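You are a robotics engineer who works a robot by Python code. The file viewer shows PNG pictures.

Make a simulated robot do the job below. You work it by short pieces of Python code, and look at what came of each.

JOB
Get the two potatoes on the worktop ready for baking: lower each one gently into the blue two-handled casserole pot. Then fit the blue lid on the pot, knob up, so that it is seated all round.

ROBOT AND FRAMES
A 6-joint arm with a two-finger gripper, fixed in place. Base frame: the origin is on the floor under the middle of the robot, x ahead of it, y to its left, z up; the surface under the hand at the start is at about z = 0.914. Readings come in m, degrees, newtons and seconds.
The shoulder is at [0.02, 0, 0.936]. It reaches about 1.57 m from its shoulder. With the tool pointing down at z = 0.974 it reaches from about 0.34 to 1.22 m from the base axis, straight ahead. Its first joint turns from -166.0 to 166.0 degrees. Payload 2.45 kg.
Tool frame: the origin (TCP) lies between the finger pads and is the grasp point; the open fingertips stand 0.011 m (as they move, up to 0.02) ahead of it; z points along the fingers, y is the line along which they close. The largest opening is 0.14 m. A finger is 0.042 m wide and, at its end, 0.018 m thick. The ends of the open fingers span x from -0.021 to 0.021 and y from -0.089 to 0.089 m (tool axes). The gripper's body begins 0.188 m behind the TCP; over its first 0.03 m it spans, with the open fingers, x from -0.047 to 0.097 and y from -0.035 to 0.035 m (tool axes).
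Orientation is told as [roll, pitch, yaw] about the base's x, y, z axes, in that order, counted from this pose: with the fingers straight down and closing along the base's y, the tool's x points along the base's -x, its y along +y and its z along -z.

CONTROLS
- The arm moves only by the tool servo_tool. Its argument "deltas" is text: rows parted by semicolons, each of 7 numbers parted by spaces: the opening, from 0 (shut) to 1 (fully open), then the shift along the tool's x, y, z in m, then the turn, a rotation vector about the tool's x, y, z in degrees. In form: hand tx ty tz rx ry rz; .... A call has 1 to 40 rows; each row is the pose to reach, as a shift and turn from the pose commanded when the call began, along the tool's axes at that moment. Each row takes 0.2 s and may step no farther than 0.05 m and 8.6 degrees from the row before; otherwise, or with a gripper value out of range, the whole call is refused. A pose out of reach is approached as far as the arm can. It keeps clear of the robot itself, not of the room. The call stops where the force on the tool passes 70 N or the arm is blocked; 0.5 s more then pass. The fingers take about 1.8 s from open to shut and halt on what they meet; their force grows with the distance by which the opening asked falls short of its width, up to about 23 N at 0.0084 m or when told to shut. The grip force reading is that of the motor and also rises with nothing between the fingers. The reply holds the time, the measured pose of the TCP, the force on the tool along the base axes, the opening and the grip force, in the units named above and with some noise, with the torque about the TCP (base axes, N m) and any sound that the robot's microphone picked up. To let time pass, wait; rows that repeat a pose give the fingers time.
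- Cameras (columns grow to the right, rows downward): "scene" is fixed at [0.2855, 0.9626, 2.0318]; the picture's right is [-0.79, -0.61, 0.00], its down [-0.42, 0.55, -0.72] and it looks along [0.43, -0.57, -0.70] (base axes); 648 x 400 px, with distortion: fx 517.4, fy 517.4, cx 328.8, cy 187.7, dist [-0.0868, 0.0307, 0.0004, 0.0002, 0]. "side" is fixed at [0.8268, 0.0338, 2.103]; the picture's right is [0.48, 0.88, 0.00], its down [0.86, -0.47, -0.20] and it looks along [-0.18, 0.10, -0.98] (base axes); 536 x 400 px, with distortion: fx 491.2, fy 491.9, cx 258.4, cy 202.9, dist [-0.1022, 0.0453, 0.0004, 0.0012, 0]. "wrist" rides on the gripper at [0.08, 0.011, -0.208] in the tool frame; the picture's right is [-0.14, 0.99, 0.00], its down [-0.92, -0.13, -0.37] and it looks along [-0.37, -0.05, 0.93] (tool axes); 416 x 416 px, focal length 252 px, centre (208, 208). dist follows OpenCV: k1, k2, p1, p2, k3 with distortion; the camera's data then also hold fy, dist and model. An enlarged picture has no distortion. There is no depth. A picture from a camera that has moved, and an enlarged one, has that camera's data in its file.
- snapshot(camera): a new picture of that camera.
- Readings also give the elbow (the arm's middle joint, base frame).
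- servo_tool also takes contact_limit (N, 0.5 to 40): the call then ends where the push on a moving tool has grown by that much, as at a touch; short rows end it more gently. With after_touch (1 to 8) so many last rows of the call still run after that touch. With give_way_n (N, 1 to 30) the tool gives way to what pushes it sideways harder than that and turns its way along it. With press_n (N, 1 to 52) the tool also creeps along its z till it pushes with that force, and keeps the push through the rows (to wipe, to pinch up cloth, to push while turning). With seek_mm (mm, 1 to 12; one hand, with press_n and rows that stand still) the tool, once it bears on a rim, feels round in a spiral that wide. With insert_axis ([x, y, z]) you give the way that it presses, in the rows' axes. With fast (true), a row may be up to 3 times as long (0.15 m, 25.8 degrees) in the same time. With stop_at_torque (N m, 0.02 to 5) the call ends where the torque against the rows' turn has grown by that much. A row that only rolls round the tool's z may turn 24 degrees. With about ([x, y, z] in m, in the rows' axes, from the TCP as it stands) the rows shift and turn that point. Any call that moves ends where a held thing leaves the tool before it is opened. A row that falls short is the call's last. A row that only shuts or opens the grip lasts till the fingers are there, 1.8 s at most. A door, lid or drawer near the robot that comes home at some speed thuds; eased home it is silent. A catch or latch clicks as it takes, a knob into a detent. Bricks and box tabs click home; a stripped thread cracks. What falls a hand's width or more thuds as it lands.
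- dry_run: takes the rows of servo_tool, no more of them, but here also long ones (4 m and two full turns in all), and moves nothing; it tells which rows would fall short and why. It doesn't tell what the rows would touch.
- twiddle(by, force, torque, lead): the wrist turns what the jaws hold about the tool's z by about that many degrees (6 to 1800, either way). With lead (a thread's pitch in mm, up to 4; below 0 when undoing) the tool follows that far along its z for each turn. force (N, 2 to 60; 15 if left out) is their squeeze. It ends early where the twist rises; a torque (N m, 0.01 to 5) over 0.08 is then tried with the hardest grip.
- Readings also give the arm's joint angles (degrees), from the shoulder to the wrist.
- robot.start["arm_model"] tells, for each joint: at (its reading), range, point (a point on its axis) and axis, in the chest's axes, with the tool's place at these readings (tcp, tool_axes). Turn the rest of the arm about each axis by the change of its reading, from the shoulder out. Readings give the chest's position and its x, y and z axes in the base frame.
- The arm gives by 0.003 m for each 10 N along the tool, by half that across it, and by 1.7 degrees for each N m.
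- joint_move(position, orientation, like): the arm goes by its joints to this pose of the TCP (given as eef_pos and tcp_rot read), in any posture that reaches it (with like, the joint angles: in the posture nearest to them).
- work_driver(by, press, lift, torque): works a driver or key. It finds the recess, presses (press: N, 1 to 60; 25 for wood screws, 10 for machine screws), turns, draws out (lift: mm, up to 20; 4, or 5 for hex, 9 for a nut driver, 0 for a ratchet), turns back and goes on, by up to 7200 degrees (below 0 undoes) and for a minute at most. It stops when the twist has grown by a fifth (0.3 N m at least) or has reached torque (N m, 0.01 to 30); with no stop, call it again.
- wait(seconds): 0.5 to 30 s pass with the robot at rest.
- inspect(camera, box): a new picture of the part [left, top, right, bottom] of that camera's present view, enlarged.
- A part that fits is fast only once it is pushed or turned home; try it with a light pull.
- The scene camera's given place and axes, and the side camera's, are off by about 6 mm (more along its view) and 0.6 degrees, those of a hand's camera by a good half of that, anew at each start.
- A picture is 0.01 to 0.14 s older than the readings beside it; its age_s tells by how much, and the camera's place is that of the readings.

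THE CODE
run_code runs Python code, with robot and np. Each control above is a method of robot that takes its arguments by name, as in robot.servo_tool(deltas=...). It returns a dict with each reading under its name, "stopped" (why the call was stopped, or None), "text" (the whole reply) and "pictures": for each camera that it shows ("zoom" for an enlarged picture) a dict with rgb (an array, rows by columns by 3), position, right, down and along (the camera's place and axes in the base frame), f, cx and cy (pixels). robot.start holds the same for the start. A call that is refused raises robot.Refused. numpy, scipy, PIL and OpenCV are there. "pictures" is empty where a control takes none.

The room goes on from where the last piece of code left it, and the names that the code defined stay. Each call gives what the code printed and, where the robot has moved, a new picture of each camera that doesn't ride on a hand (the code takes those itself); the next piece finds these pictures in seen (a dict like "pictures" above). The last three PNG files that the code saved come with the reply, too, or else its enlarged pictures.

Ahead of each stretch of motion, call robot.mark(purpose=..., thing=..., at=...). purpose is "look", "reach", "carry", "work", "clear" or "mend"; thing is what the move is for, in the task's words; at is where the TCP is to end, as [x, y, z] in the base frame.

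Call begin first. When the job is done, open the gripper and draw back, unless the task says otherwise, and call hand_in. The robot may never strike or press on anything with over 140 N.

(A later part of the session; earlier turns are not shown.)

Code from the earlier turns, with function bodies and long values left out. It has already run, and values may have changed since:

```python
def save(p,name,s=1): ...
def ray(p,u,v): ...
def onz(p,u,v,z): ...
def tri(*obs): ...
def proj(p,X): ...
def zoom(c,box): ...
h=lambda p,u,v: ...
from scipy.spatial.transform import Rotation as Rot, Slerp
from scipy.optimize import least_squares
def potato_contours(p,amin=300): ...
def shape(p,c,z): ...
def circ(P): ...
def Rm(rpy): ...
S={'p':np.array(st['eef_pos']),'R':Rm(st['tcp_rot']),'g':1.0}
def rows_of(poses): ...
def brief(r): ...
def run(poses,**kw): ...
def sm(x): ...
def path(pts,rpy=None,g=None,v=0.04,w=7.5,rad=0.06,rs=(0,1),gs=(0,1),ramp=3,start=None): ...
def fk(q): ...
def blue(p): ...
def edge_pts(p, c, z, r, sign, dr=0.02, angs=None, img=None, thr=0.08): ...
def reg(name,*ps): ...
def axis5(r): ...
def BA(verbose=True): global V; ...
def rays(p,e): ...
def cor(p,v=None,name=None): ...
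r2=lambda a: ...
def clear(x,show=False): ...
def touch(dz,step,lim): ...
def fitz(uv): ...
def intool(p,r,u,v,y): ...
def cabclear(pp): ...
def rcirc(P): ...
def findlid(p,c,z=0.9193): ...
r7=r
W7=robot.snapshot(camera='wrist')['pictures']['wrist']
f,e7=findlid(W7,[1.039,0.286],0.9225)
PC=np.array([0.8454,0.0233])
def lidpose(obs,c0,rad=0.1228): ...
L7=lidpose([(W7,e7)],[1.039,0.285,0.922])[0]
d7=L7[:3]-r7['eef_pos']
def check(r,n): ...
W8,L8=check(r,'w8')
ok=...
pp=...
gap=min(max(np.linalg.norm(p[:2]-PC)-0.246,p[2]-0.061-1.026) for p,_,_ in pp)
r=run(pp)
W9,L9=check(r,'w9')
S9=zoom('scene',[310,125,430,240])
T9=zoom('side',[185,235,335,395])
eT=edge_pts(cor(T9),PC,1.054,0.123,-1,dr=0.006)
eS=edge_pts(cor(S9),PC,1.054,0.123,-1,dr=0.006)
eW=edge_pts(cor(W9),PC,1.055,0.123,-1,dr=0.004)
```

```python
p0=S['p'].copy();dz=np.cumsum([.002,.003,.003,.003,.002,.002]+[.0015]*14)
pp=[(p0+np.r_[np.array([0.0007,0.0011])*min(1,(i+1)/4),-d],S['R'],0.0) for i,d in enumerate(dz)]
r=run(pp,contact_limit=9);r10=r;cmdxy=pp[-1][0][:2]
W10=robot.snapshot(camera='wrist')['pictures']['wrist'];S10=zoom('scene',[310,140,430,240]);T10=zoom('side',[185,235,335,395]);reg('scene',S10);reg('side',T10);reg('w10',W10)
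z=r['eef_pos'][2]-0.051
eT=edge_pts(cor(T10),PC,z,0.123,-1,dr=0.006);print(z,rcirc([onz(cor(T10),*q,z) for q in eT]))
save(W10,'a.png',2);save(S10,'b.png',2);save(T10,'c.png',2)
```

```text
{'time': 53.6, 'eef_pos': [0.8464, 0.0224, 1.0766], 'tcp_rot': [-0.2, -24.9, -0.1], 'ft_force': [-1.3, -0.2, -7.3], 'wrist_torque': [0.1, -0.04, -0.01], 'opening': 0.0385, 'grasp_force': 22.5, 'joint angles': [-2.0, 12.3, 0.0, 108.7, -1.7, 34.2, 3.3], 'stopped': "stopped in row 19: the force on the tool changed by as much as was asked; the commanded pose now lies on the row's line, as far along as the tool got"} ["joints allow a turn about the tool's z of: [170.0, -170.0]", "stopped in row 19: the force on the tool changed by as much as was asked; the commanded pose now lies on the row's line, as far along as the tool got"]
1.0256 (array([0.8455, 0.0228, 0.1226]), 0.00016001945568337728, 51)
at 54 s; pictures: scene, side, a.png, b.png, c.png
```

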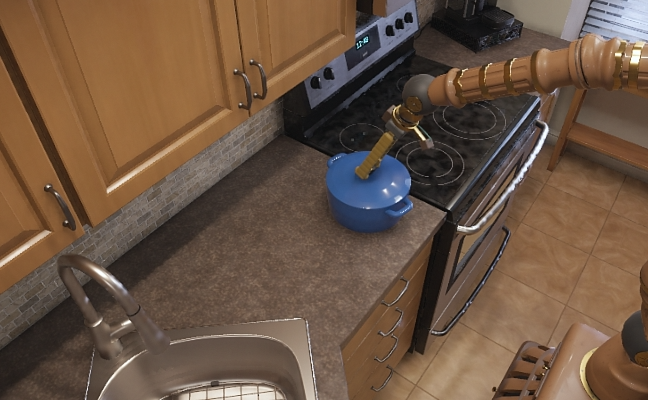

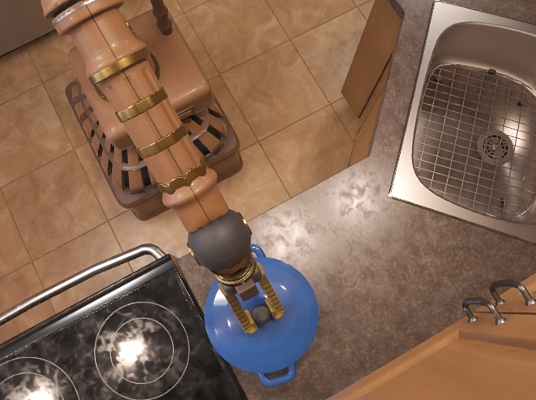

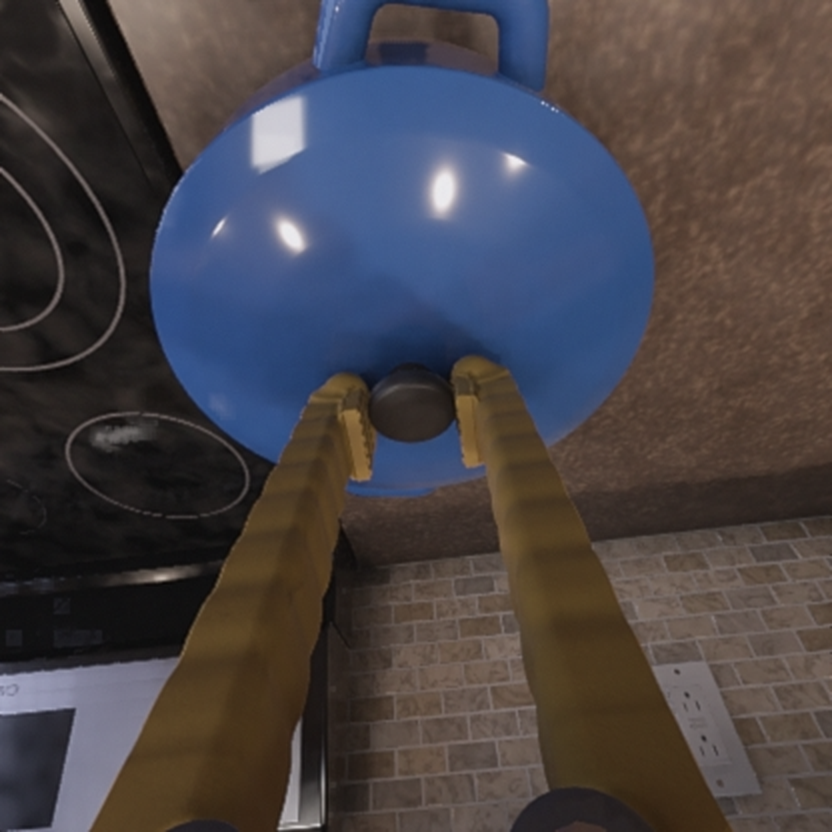

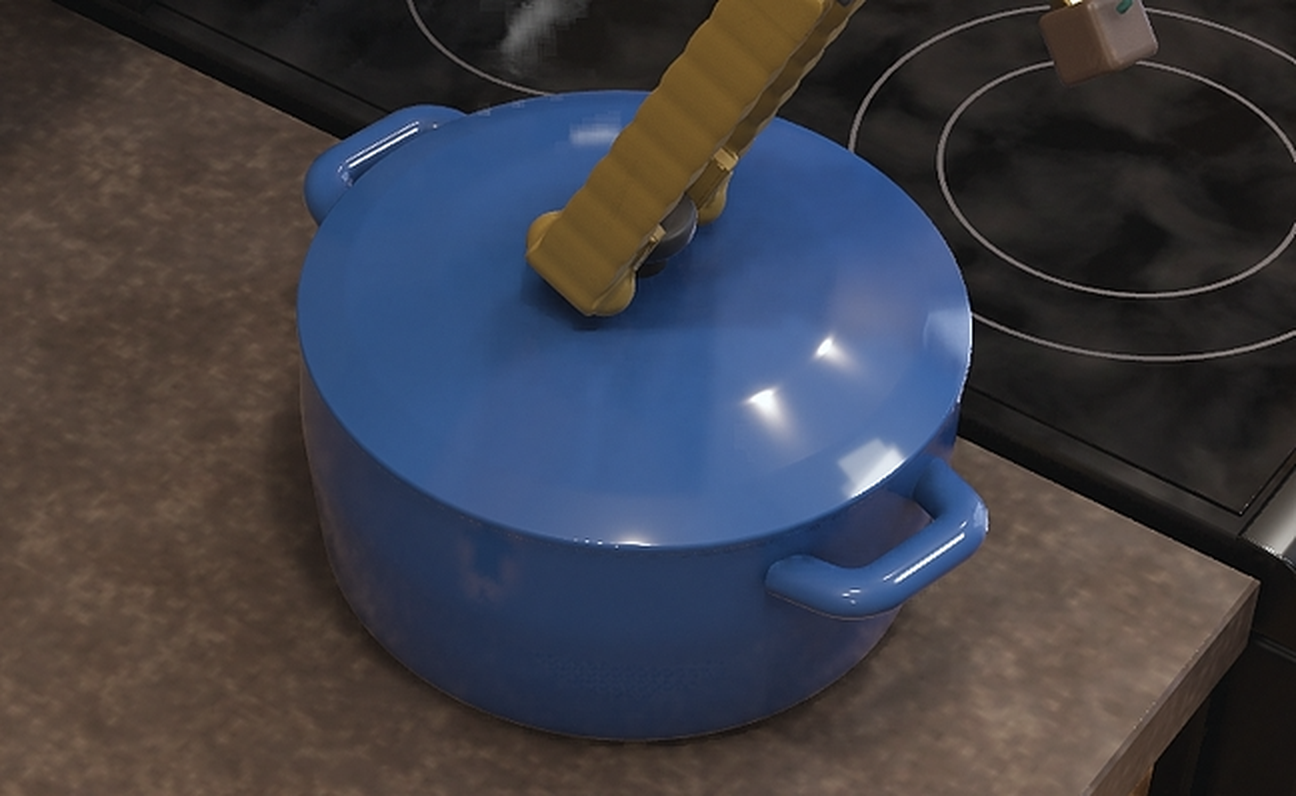

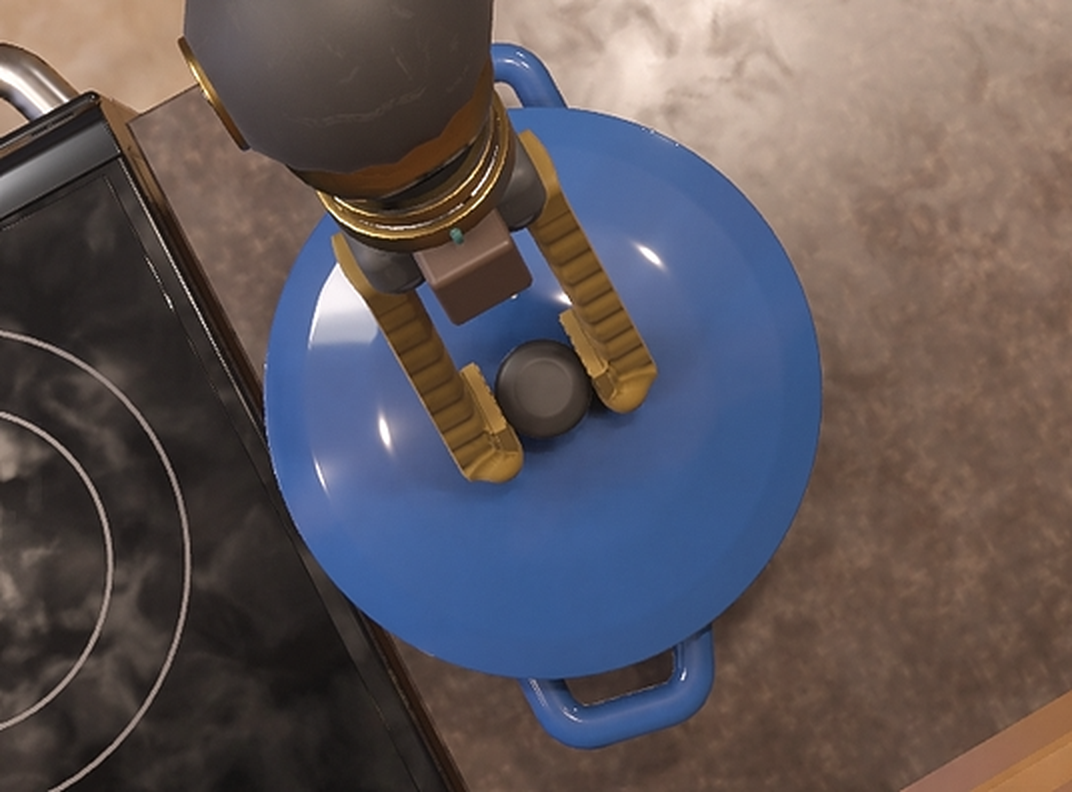

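```python
S['R']=Rm([0,-25,0]);p0=S['p'].copy()
r=run([(p0-[0,0,0.0013],S['R'],0.0),(p0-[0,0,0.0025],S['R'],0.0)])
if r['ft_force'][2]>-4:
    p0=S['p'].copy();end=p0+[-0.15,0,0.16]
    robot.mark(purpose='clear',thing='blue lid',at=end.tolist())
    r=run([(p0,S['R'],0.48)])
    r=run(path([p0+[-0.03,0,0.075],end],g=0.8,v=0.03,rad=0.05,ramp=3))
S11=zoom('scene',[310,140,430,240]);T11=zoom('side',[185,235,335,395]);W11=robot.snapshot(camera='wrist')['pictures']['wrist'];reg('scene',S11);reg('side',T11);reg('w11',W11)
u,v=proj(W11,np.r_[PC,1.0])[0];W11z=zoom('wrist',[int(u-100),int(max(0,v-105)),int(u+100),int(max(0,v-105))+200])
eT=edge_pts(cor(T11),PC,1.0256,0.123,-1,dr=0.006);eS=edge_pts(cor(S11),PC,1.0256,0.123,-1,dr=0.006);eW=edge_pts(cor(W11),PC,1.0256,0.123,-1,dr=0.005)
print(rcirc([onz(cor(T11),*q,1.0256) for q in eT]),lidpose([(T11,eT),(S11,eS),(W11,eW)],[*PC,1.0256]))
save(W11z,'a.png',2);save(S11,'b.png',2);save(T11,'c.png',2)
```

```text
{'time': 54.2, 'eef_pos': [0.8467, 0.0225, 1.0766], 'tcp_rot': [-0.2, -24.8, -0.1], 'ft_force': [0.4, -0.7, -5.2], 'wrist_torque': [-0.05, -0.02, -0.15], 'opening': 0.0385, 'grasp_force': 22.7, 'joint angles': [-2.1, 12.4, 0.0, 108.6, -1.7, 34.2, 3.3], 'stopped': None} ["joints allow a turn about the tool's z of: [170.0, -170.0]"]
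(array([0.8457, 0.023 , 0.1226]), 0.00017496554161998412, 51) (array([ 0.8455,  0.0232,  1.0267, -0.5909,  0.2374]), 0.00034223664894313804)
at 54 s; pictures: scene, side, a.png, b.png, c.png
```

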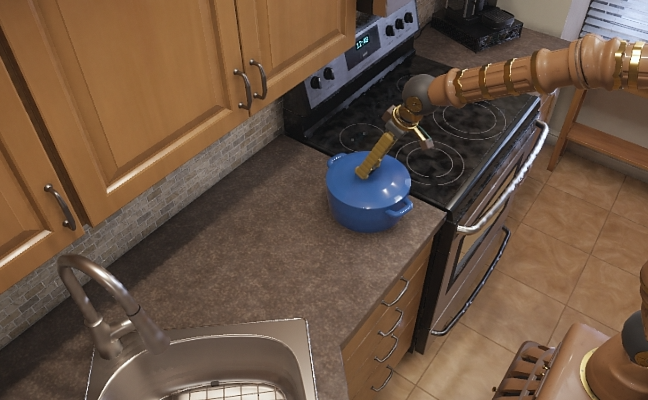

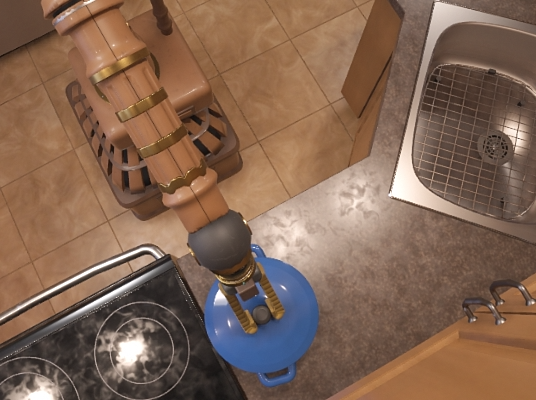

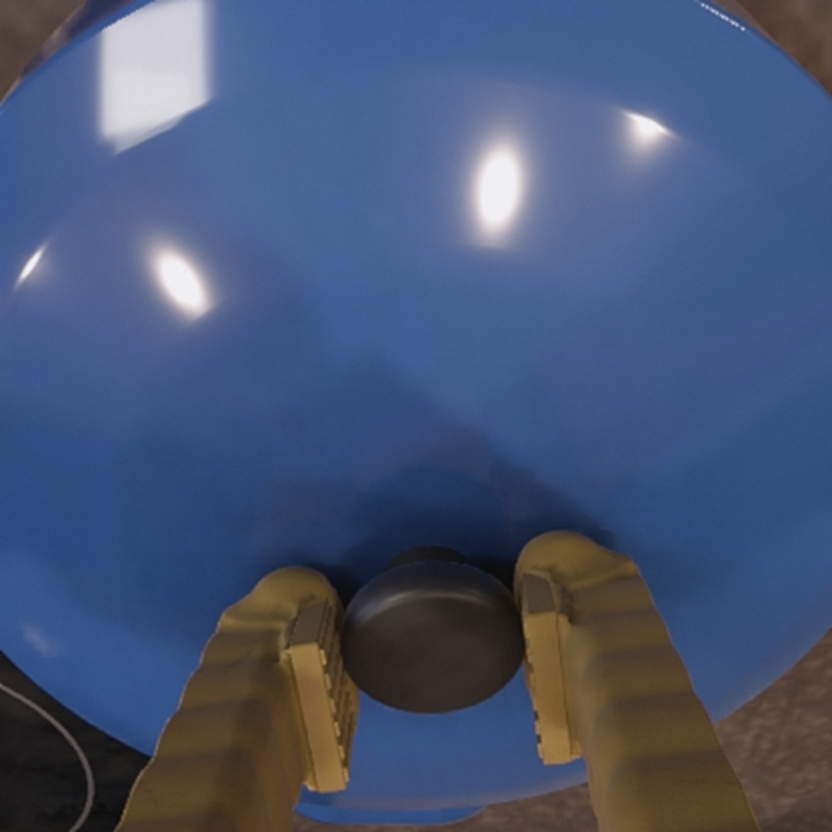

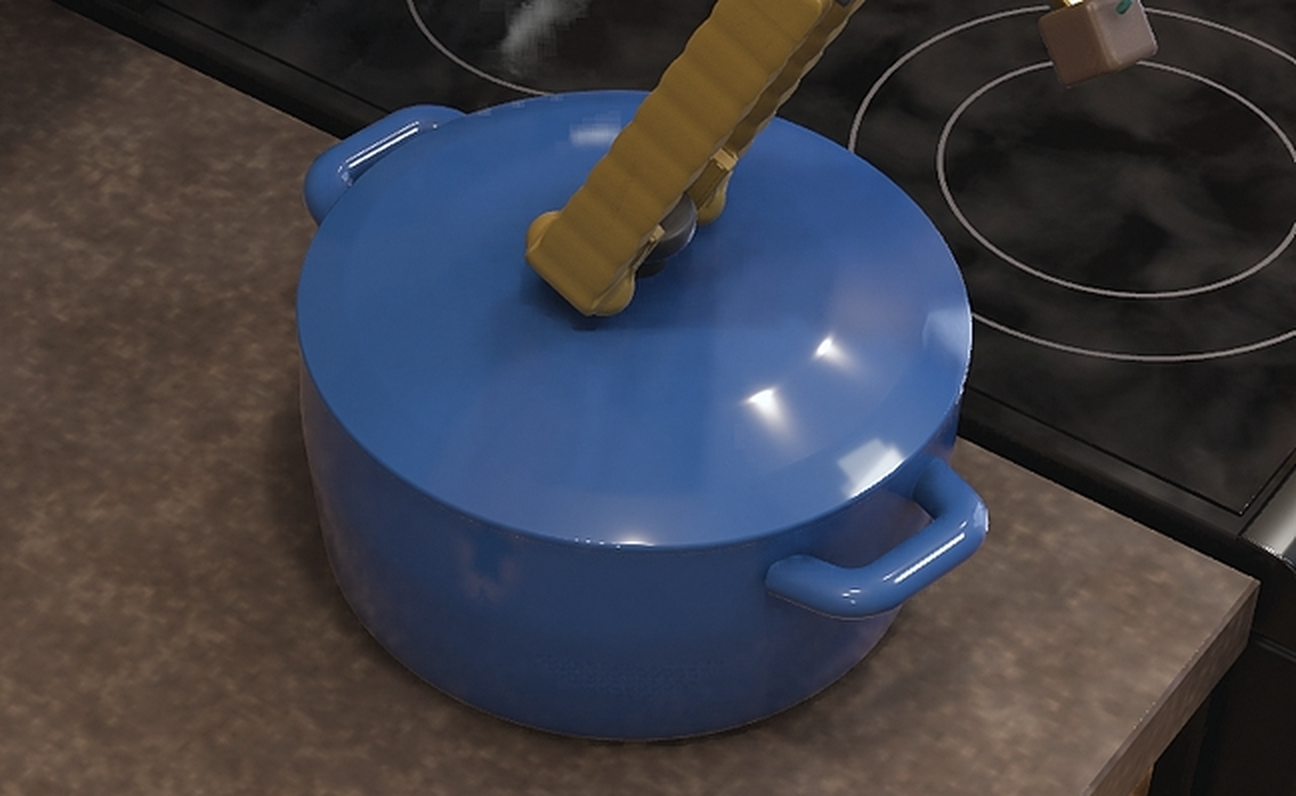

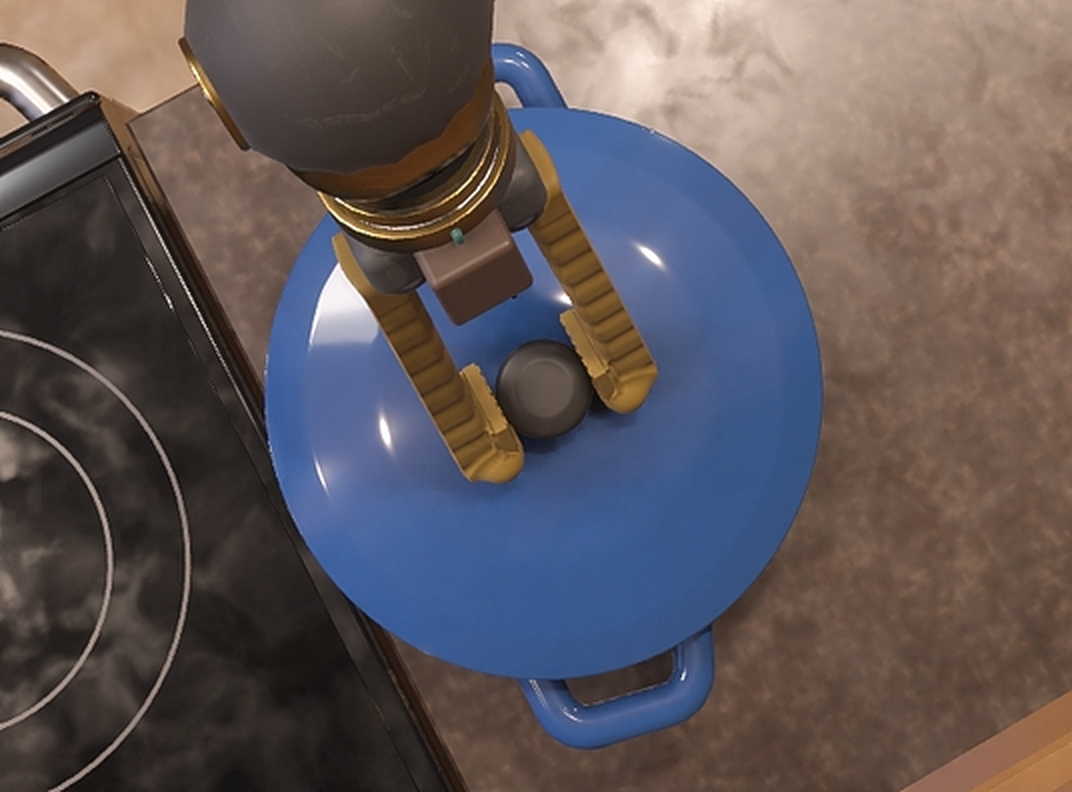

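```python
p0=S['p'].copy();end=p0+[-0.15,0,0.16]
robot.mark(purpose='clear',thing='blue lid',at=end.tolist())
r=run([(p0,S['R'],0.48)])
assert r['opening']>0.055
r=run(path([p0+[-0.03,0,0.075],end],g=0.9,v=0.03,rad=0.05,ramp=3))
S11=zoom('scene',[310,140,430,240]);T11=zoom('side',[185,235,335,395]);W11=robot.snapshot(camera='wrist')['pictures']['wrist'];reg('scene',S11);reg('side',T11);reg('w11',W11)
u,v=proj(W11,np.r_[PC,1.0])[0];W11z=zoom('wrist',[int(u-100),int(max(0,v-105)),int(u+100),int(max(0,v-105))+200])
eT=edge_pts(cor(T11),PC,1.0256,0.123,-1,dr=0.006);eS=edge_pts(cor(S11),PC,1.0256,0.123,-1,dr=0.006);eW=edge_pts(cor(W11),PC,1.0256,0.123,-1,dr=0.005)
print(rcirc([onz(cor(T11),*q,1.0256) for q in eT]),lidpose([(T11,eT),(S11,eS)],[*PC,1.0256]))
save(W11z,'a.png',2);save(S11,'b.png',2);save(T11,'c.png',2)
```

```text
{'time': 56.1, 'eef_pos': [0.8468, 0.0226, 1.0764], 'tcp_rot': [-0.2, -24.9, -0.1], 'ft_force': [-0.9, -0.6, -0.2], 'wrist_torque': [-0.01, 0.0, 0.03], 'opening': 0.0668, 'grasp_force': 0.0, 'joint angles': [-2.1, 12.4, 0.0, 108.7, -1.8, 34.1, 3.5], 'stopped': None} ['mean force: [-0.35, -0.07, -1.61]', "joints allow a turn about the tool's z of: [170.0, -170.0]"]
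{'time': 58.7, 'eef_pos': [0.6978, 0.0264, 1.2351], 'tcp_rot': [0.1, -25.1, -0.2], 'ft_force': [0.5, 0.5, -0.2], 'wrist_torque': [-0.02, 0.04, 0.0], 'opening': 0.1244, 'grasp_force': 0.1, 'joint angles': [-2.6, -3.8, 0.0, 110.7, -1.4, 47.9, 3.5], 'stopped': None} ["joints allow a turn about the tool's z of: [170.0, -170.0]"]
(array([0.8459, 0.023 , 0.1227]), 0.0001882047842050455, 57) (array([ 0.8458,  0.0231,  1.0257, -1.0085,  0.0569]), 0.00022205649966464125)
at 59 s; pictures: scene, side, a.png, b.png, c.png
```

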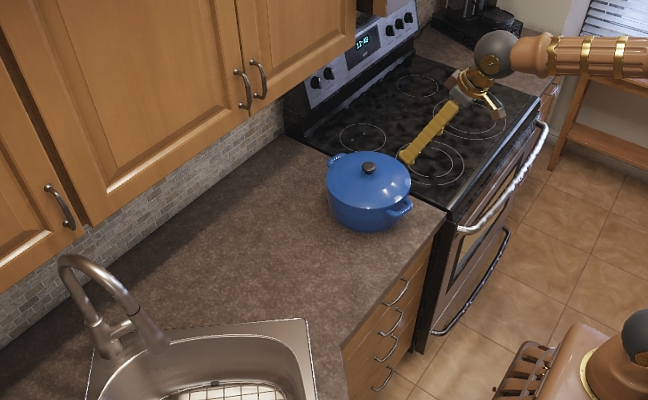

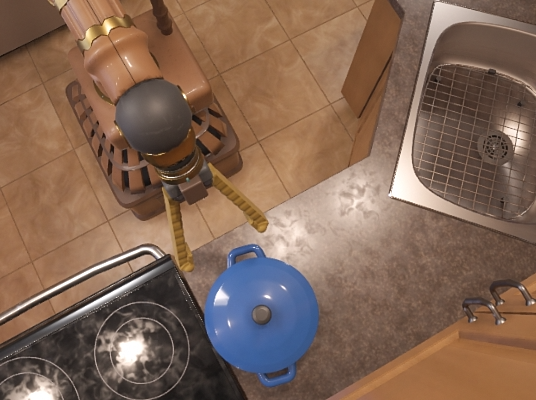

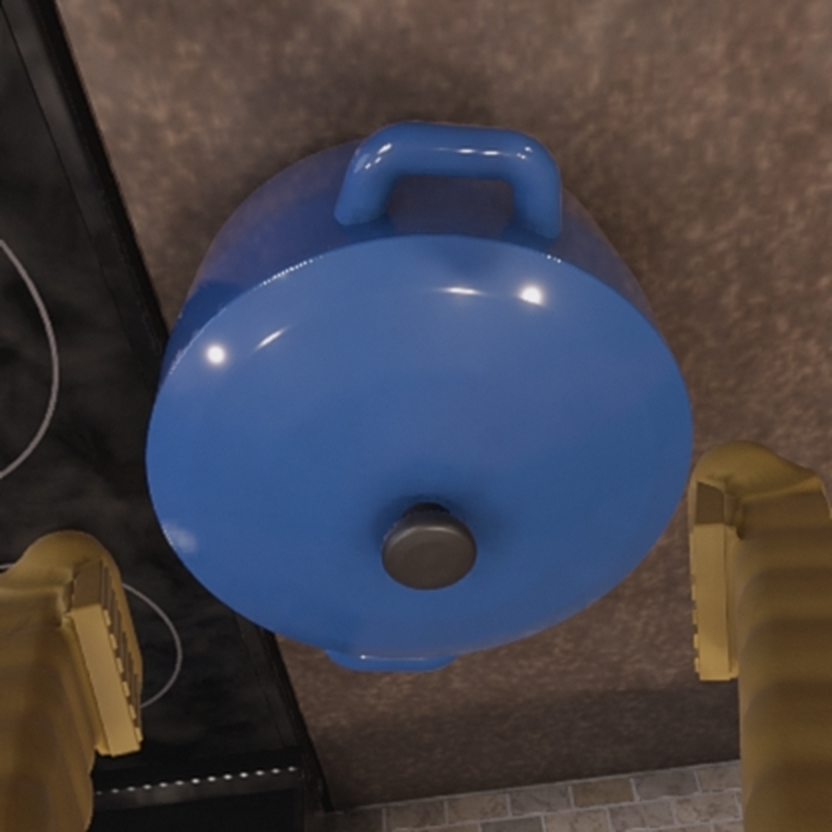

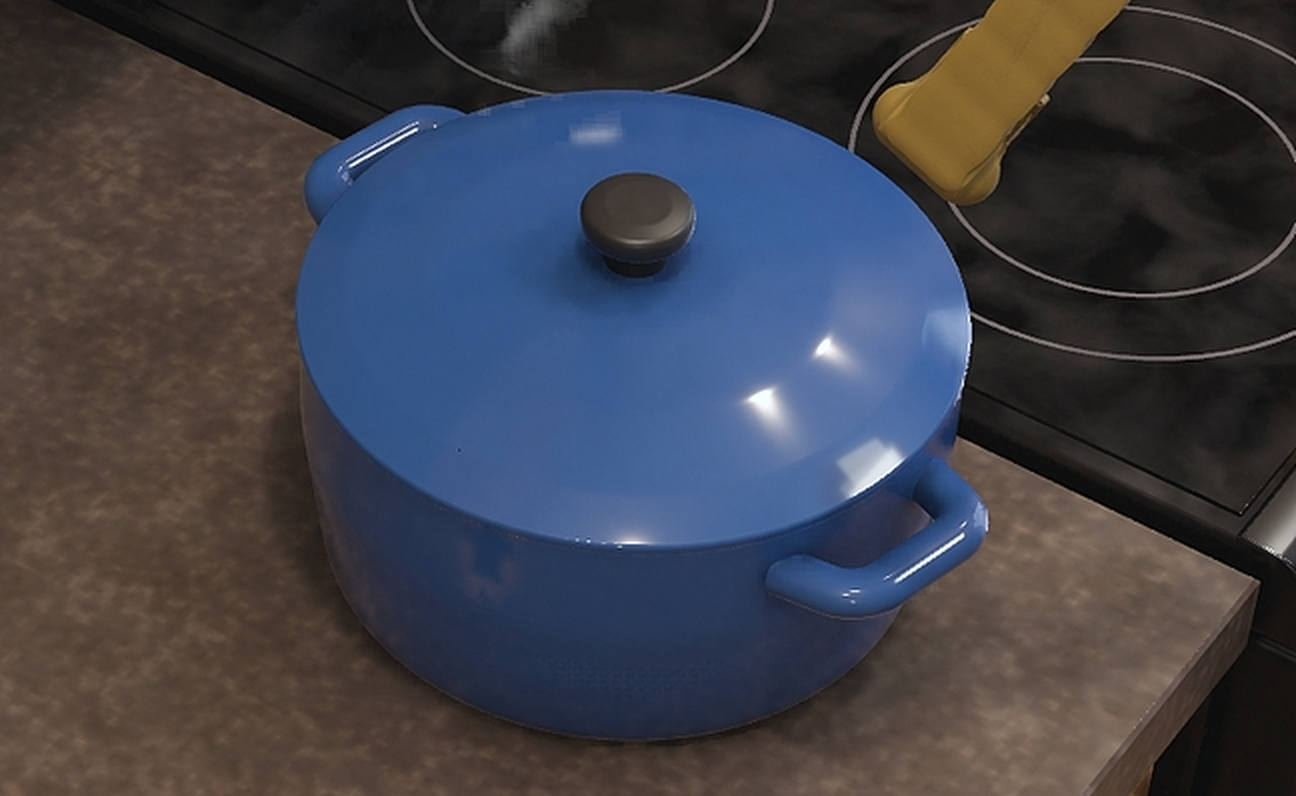

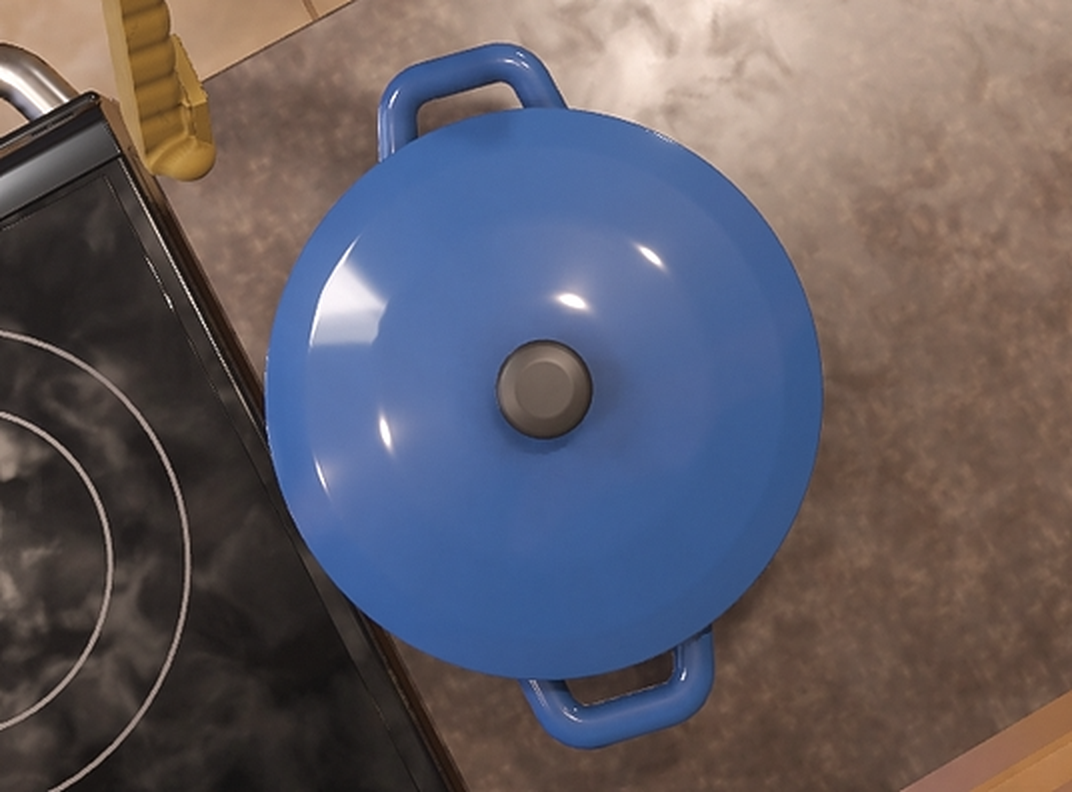

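Request:
hand_in()

```text
Handed in.
```

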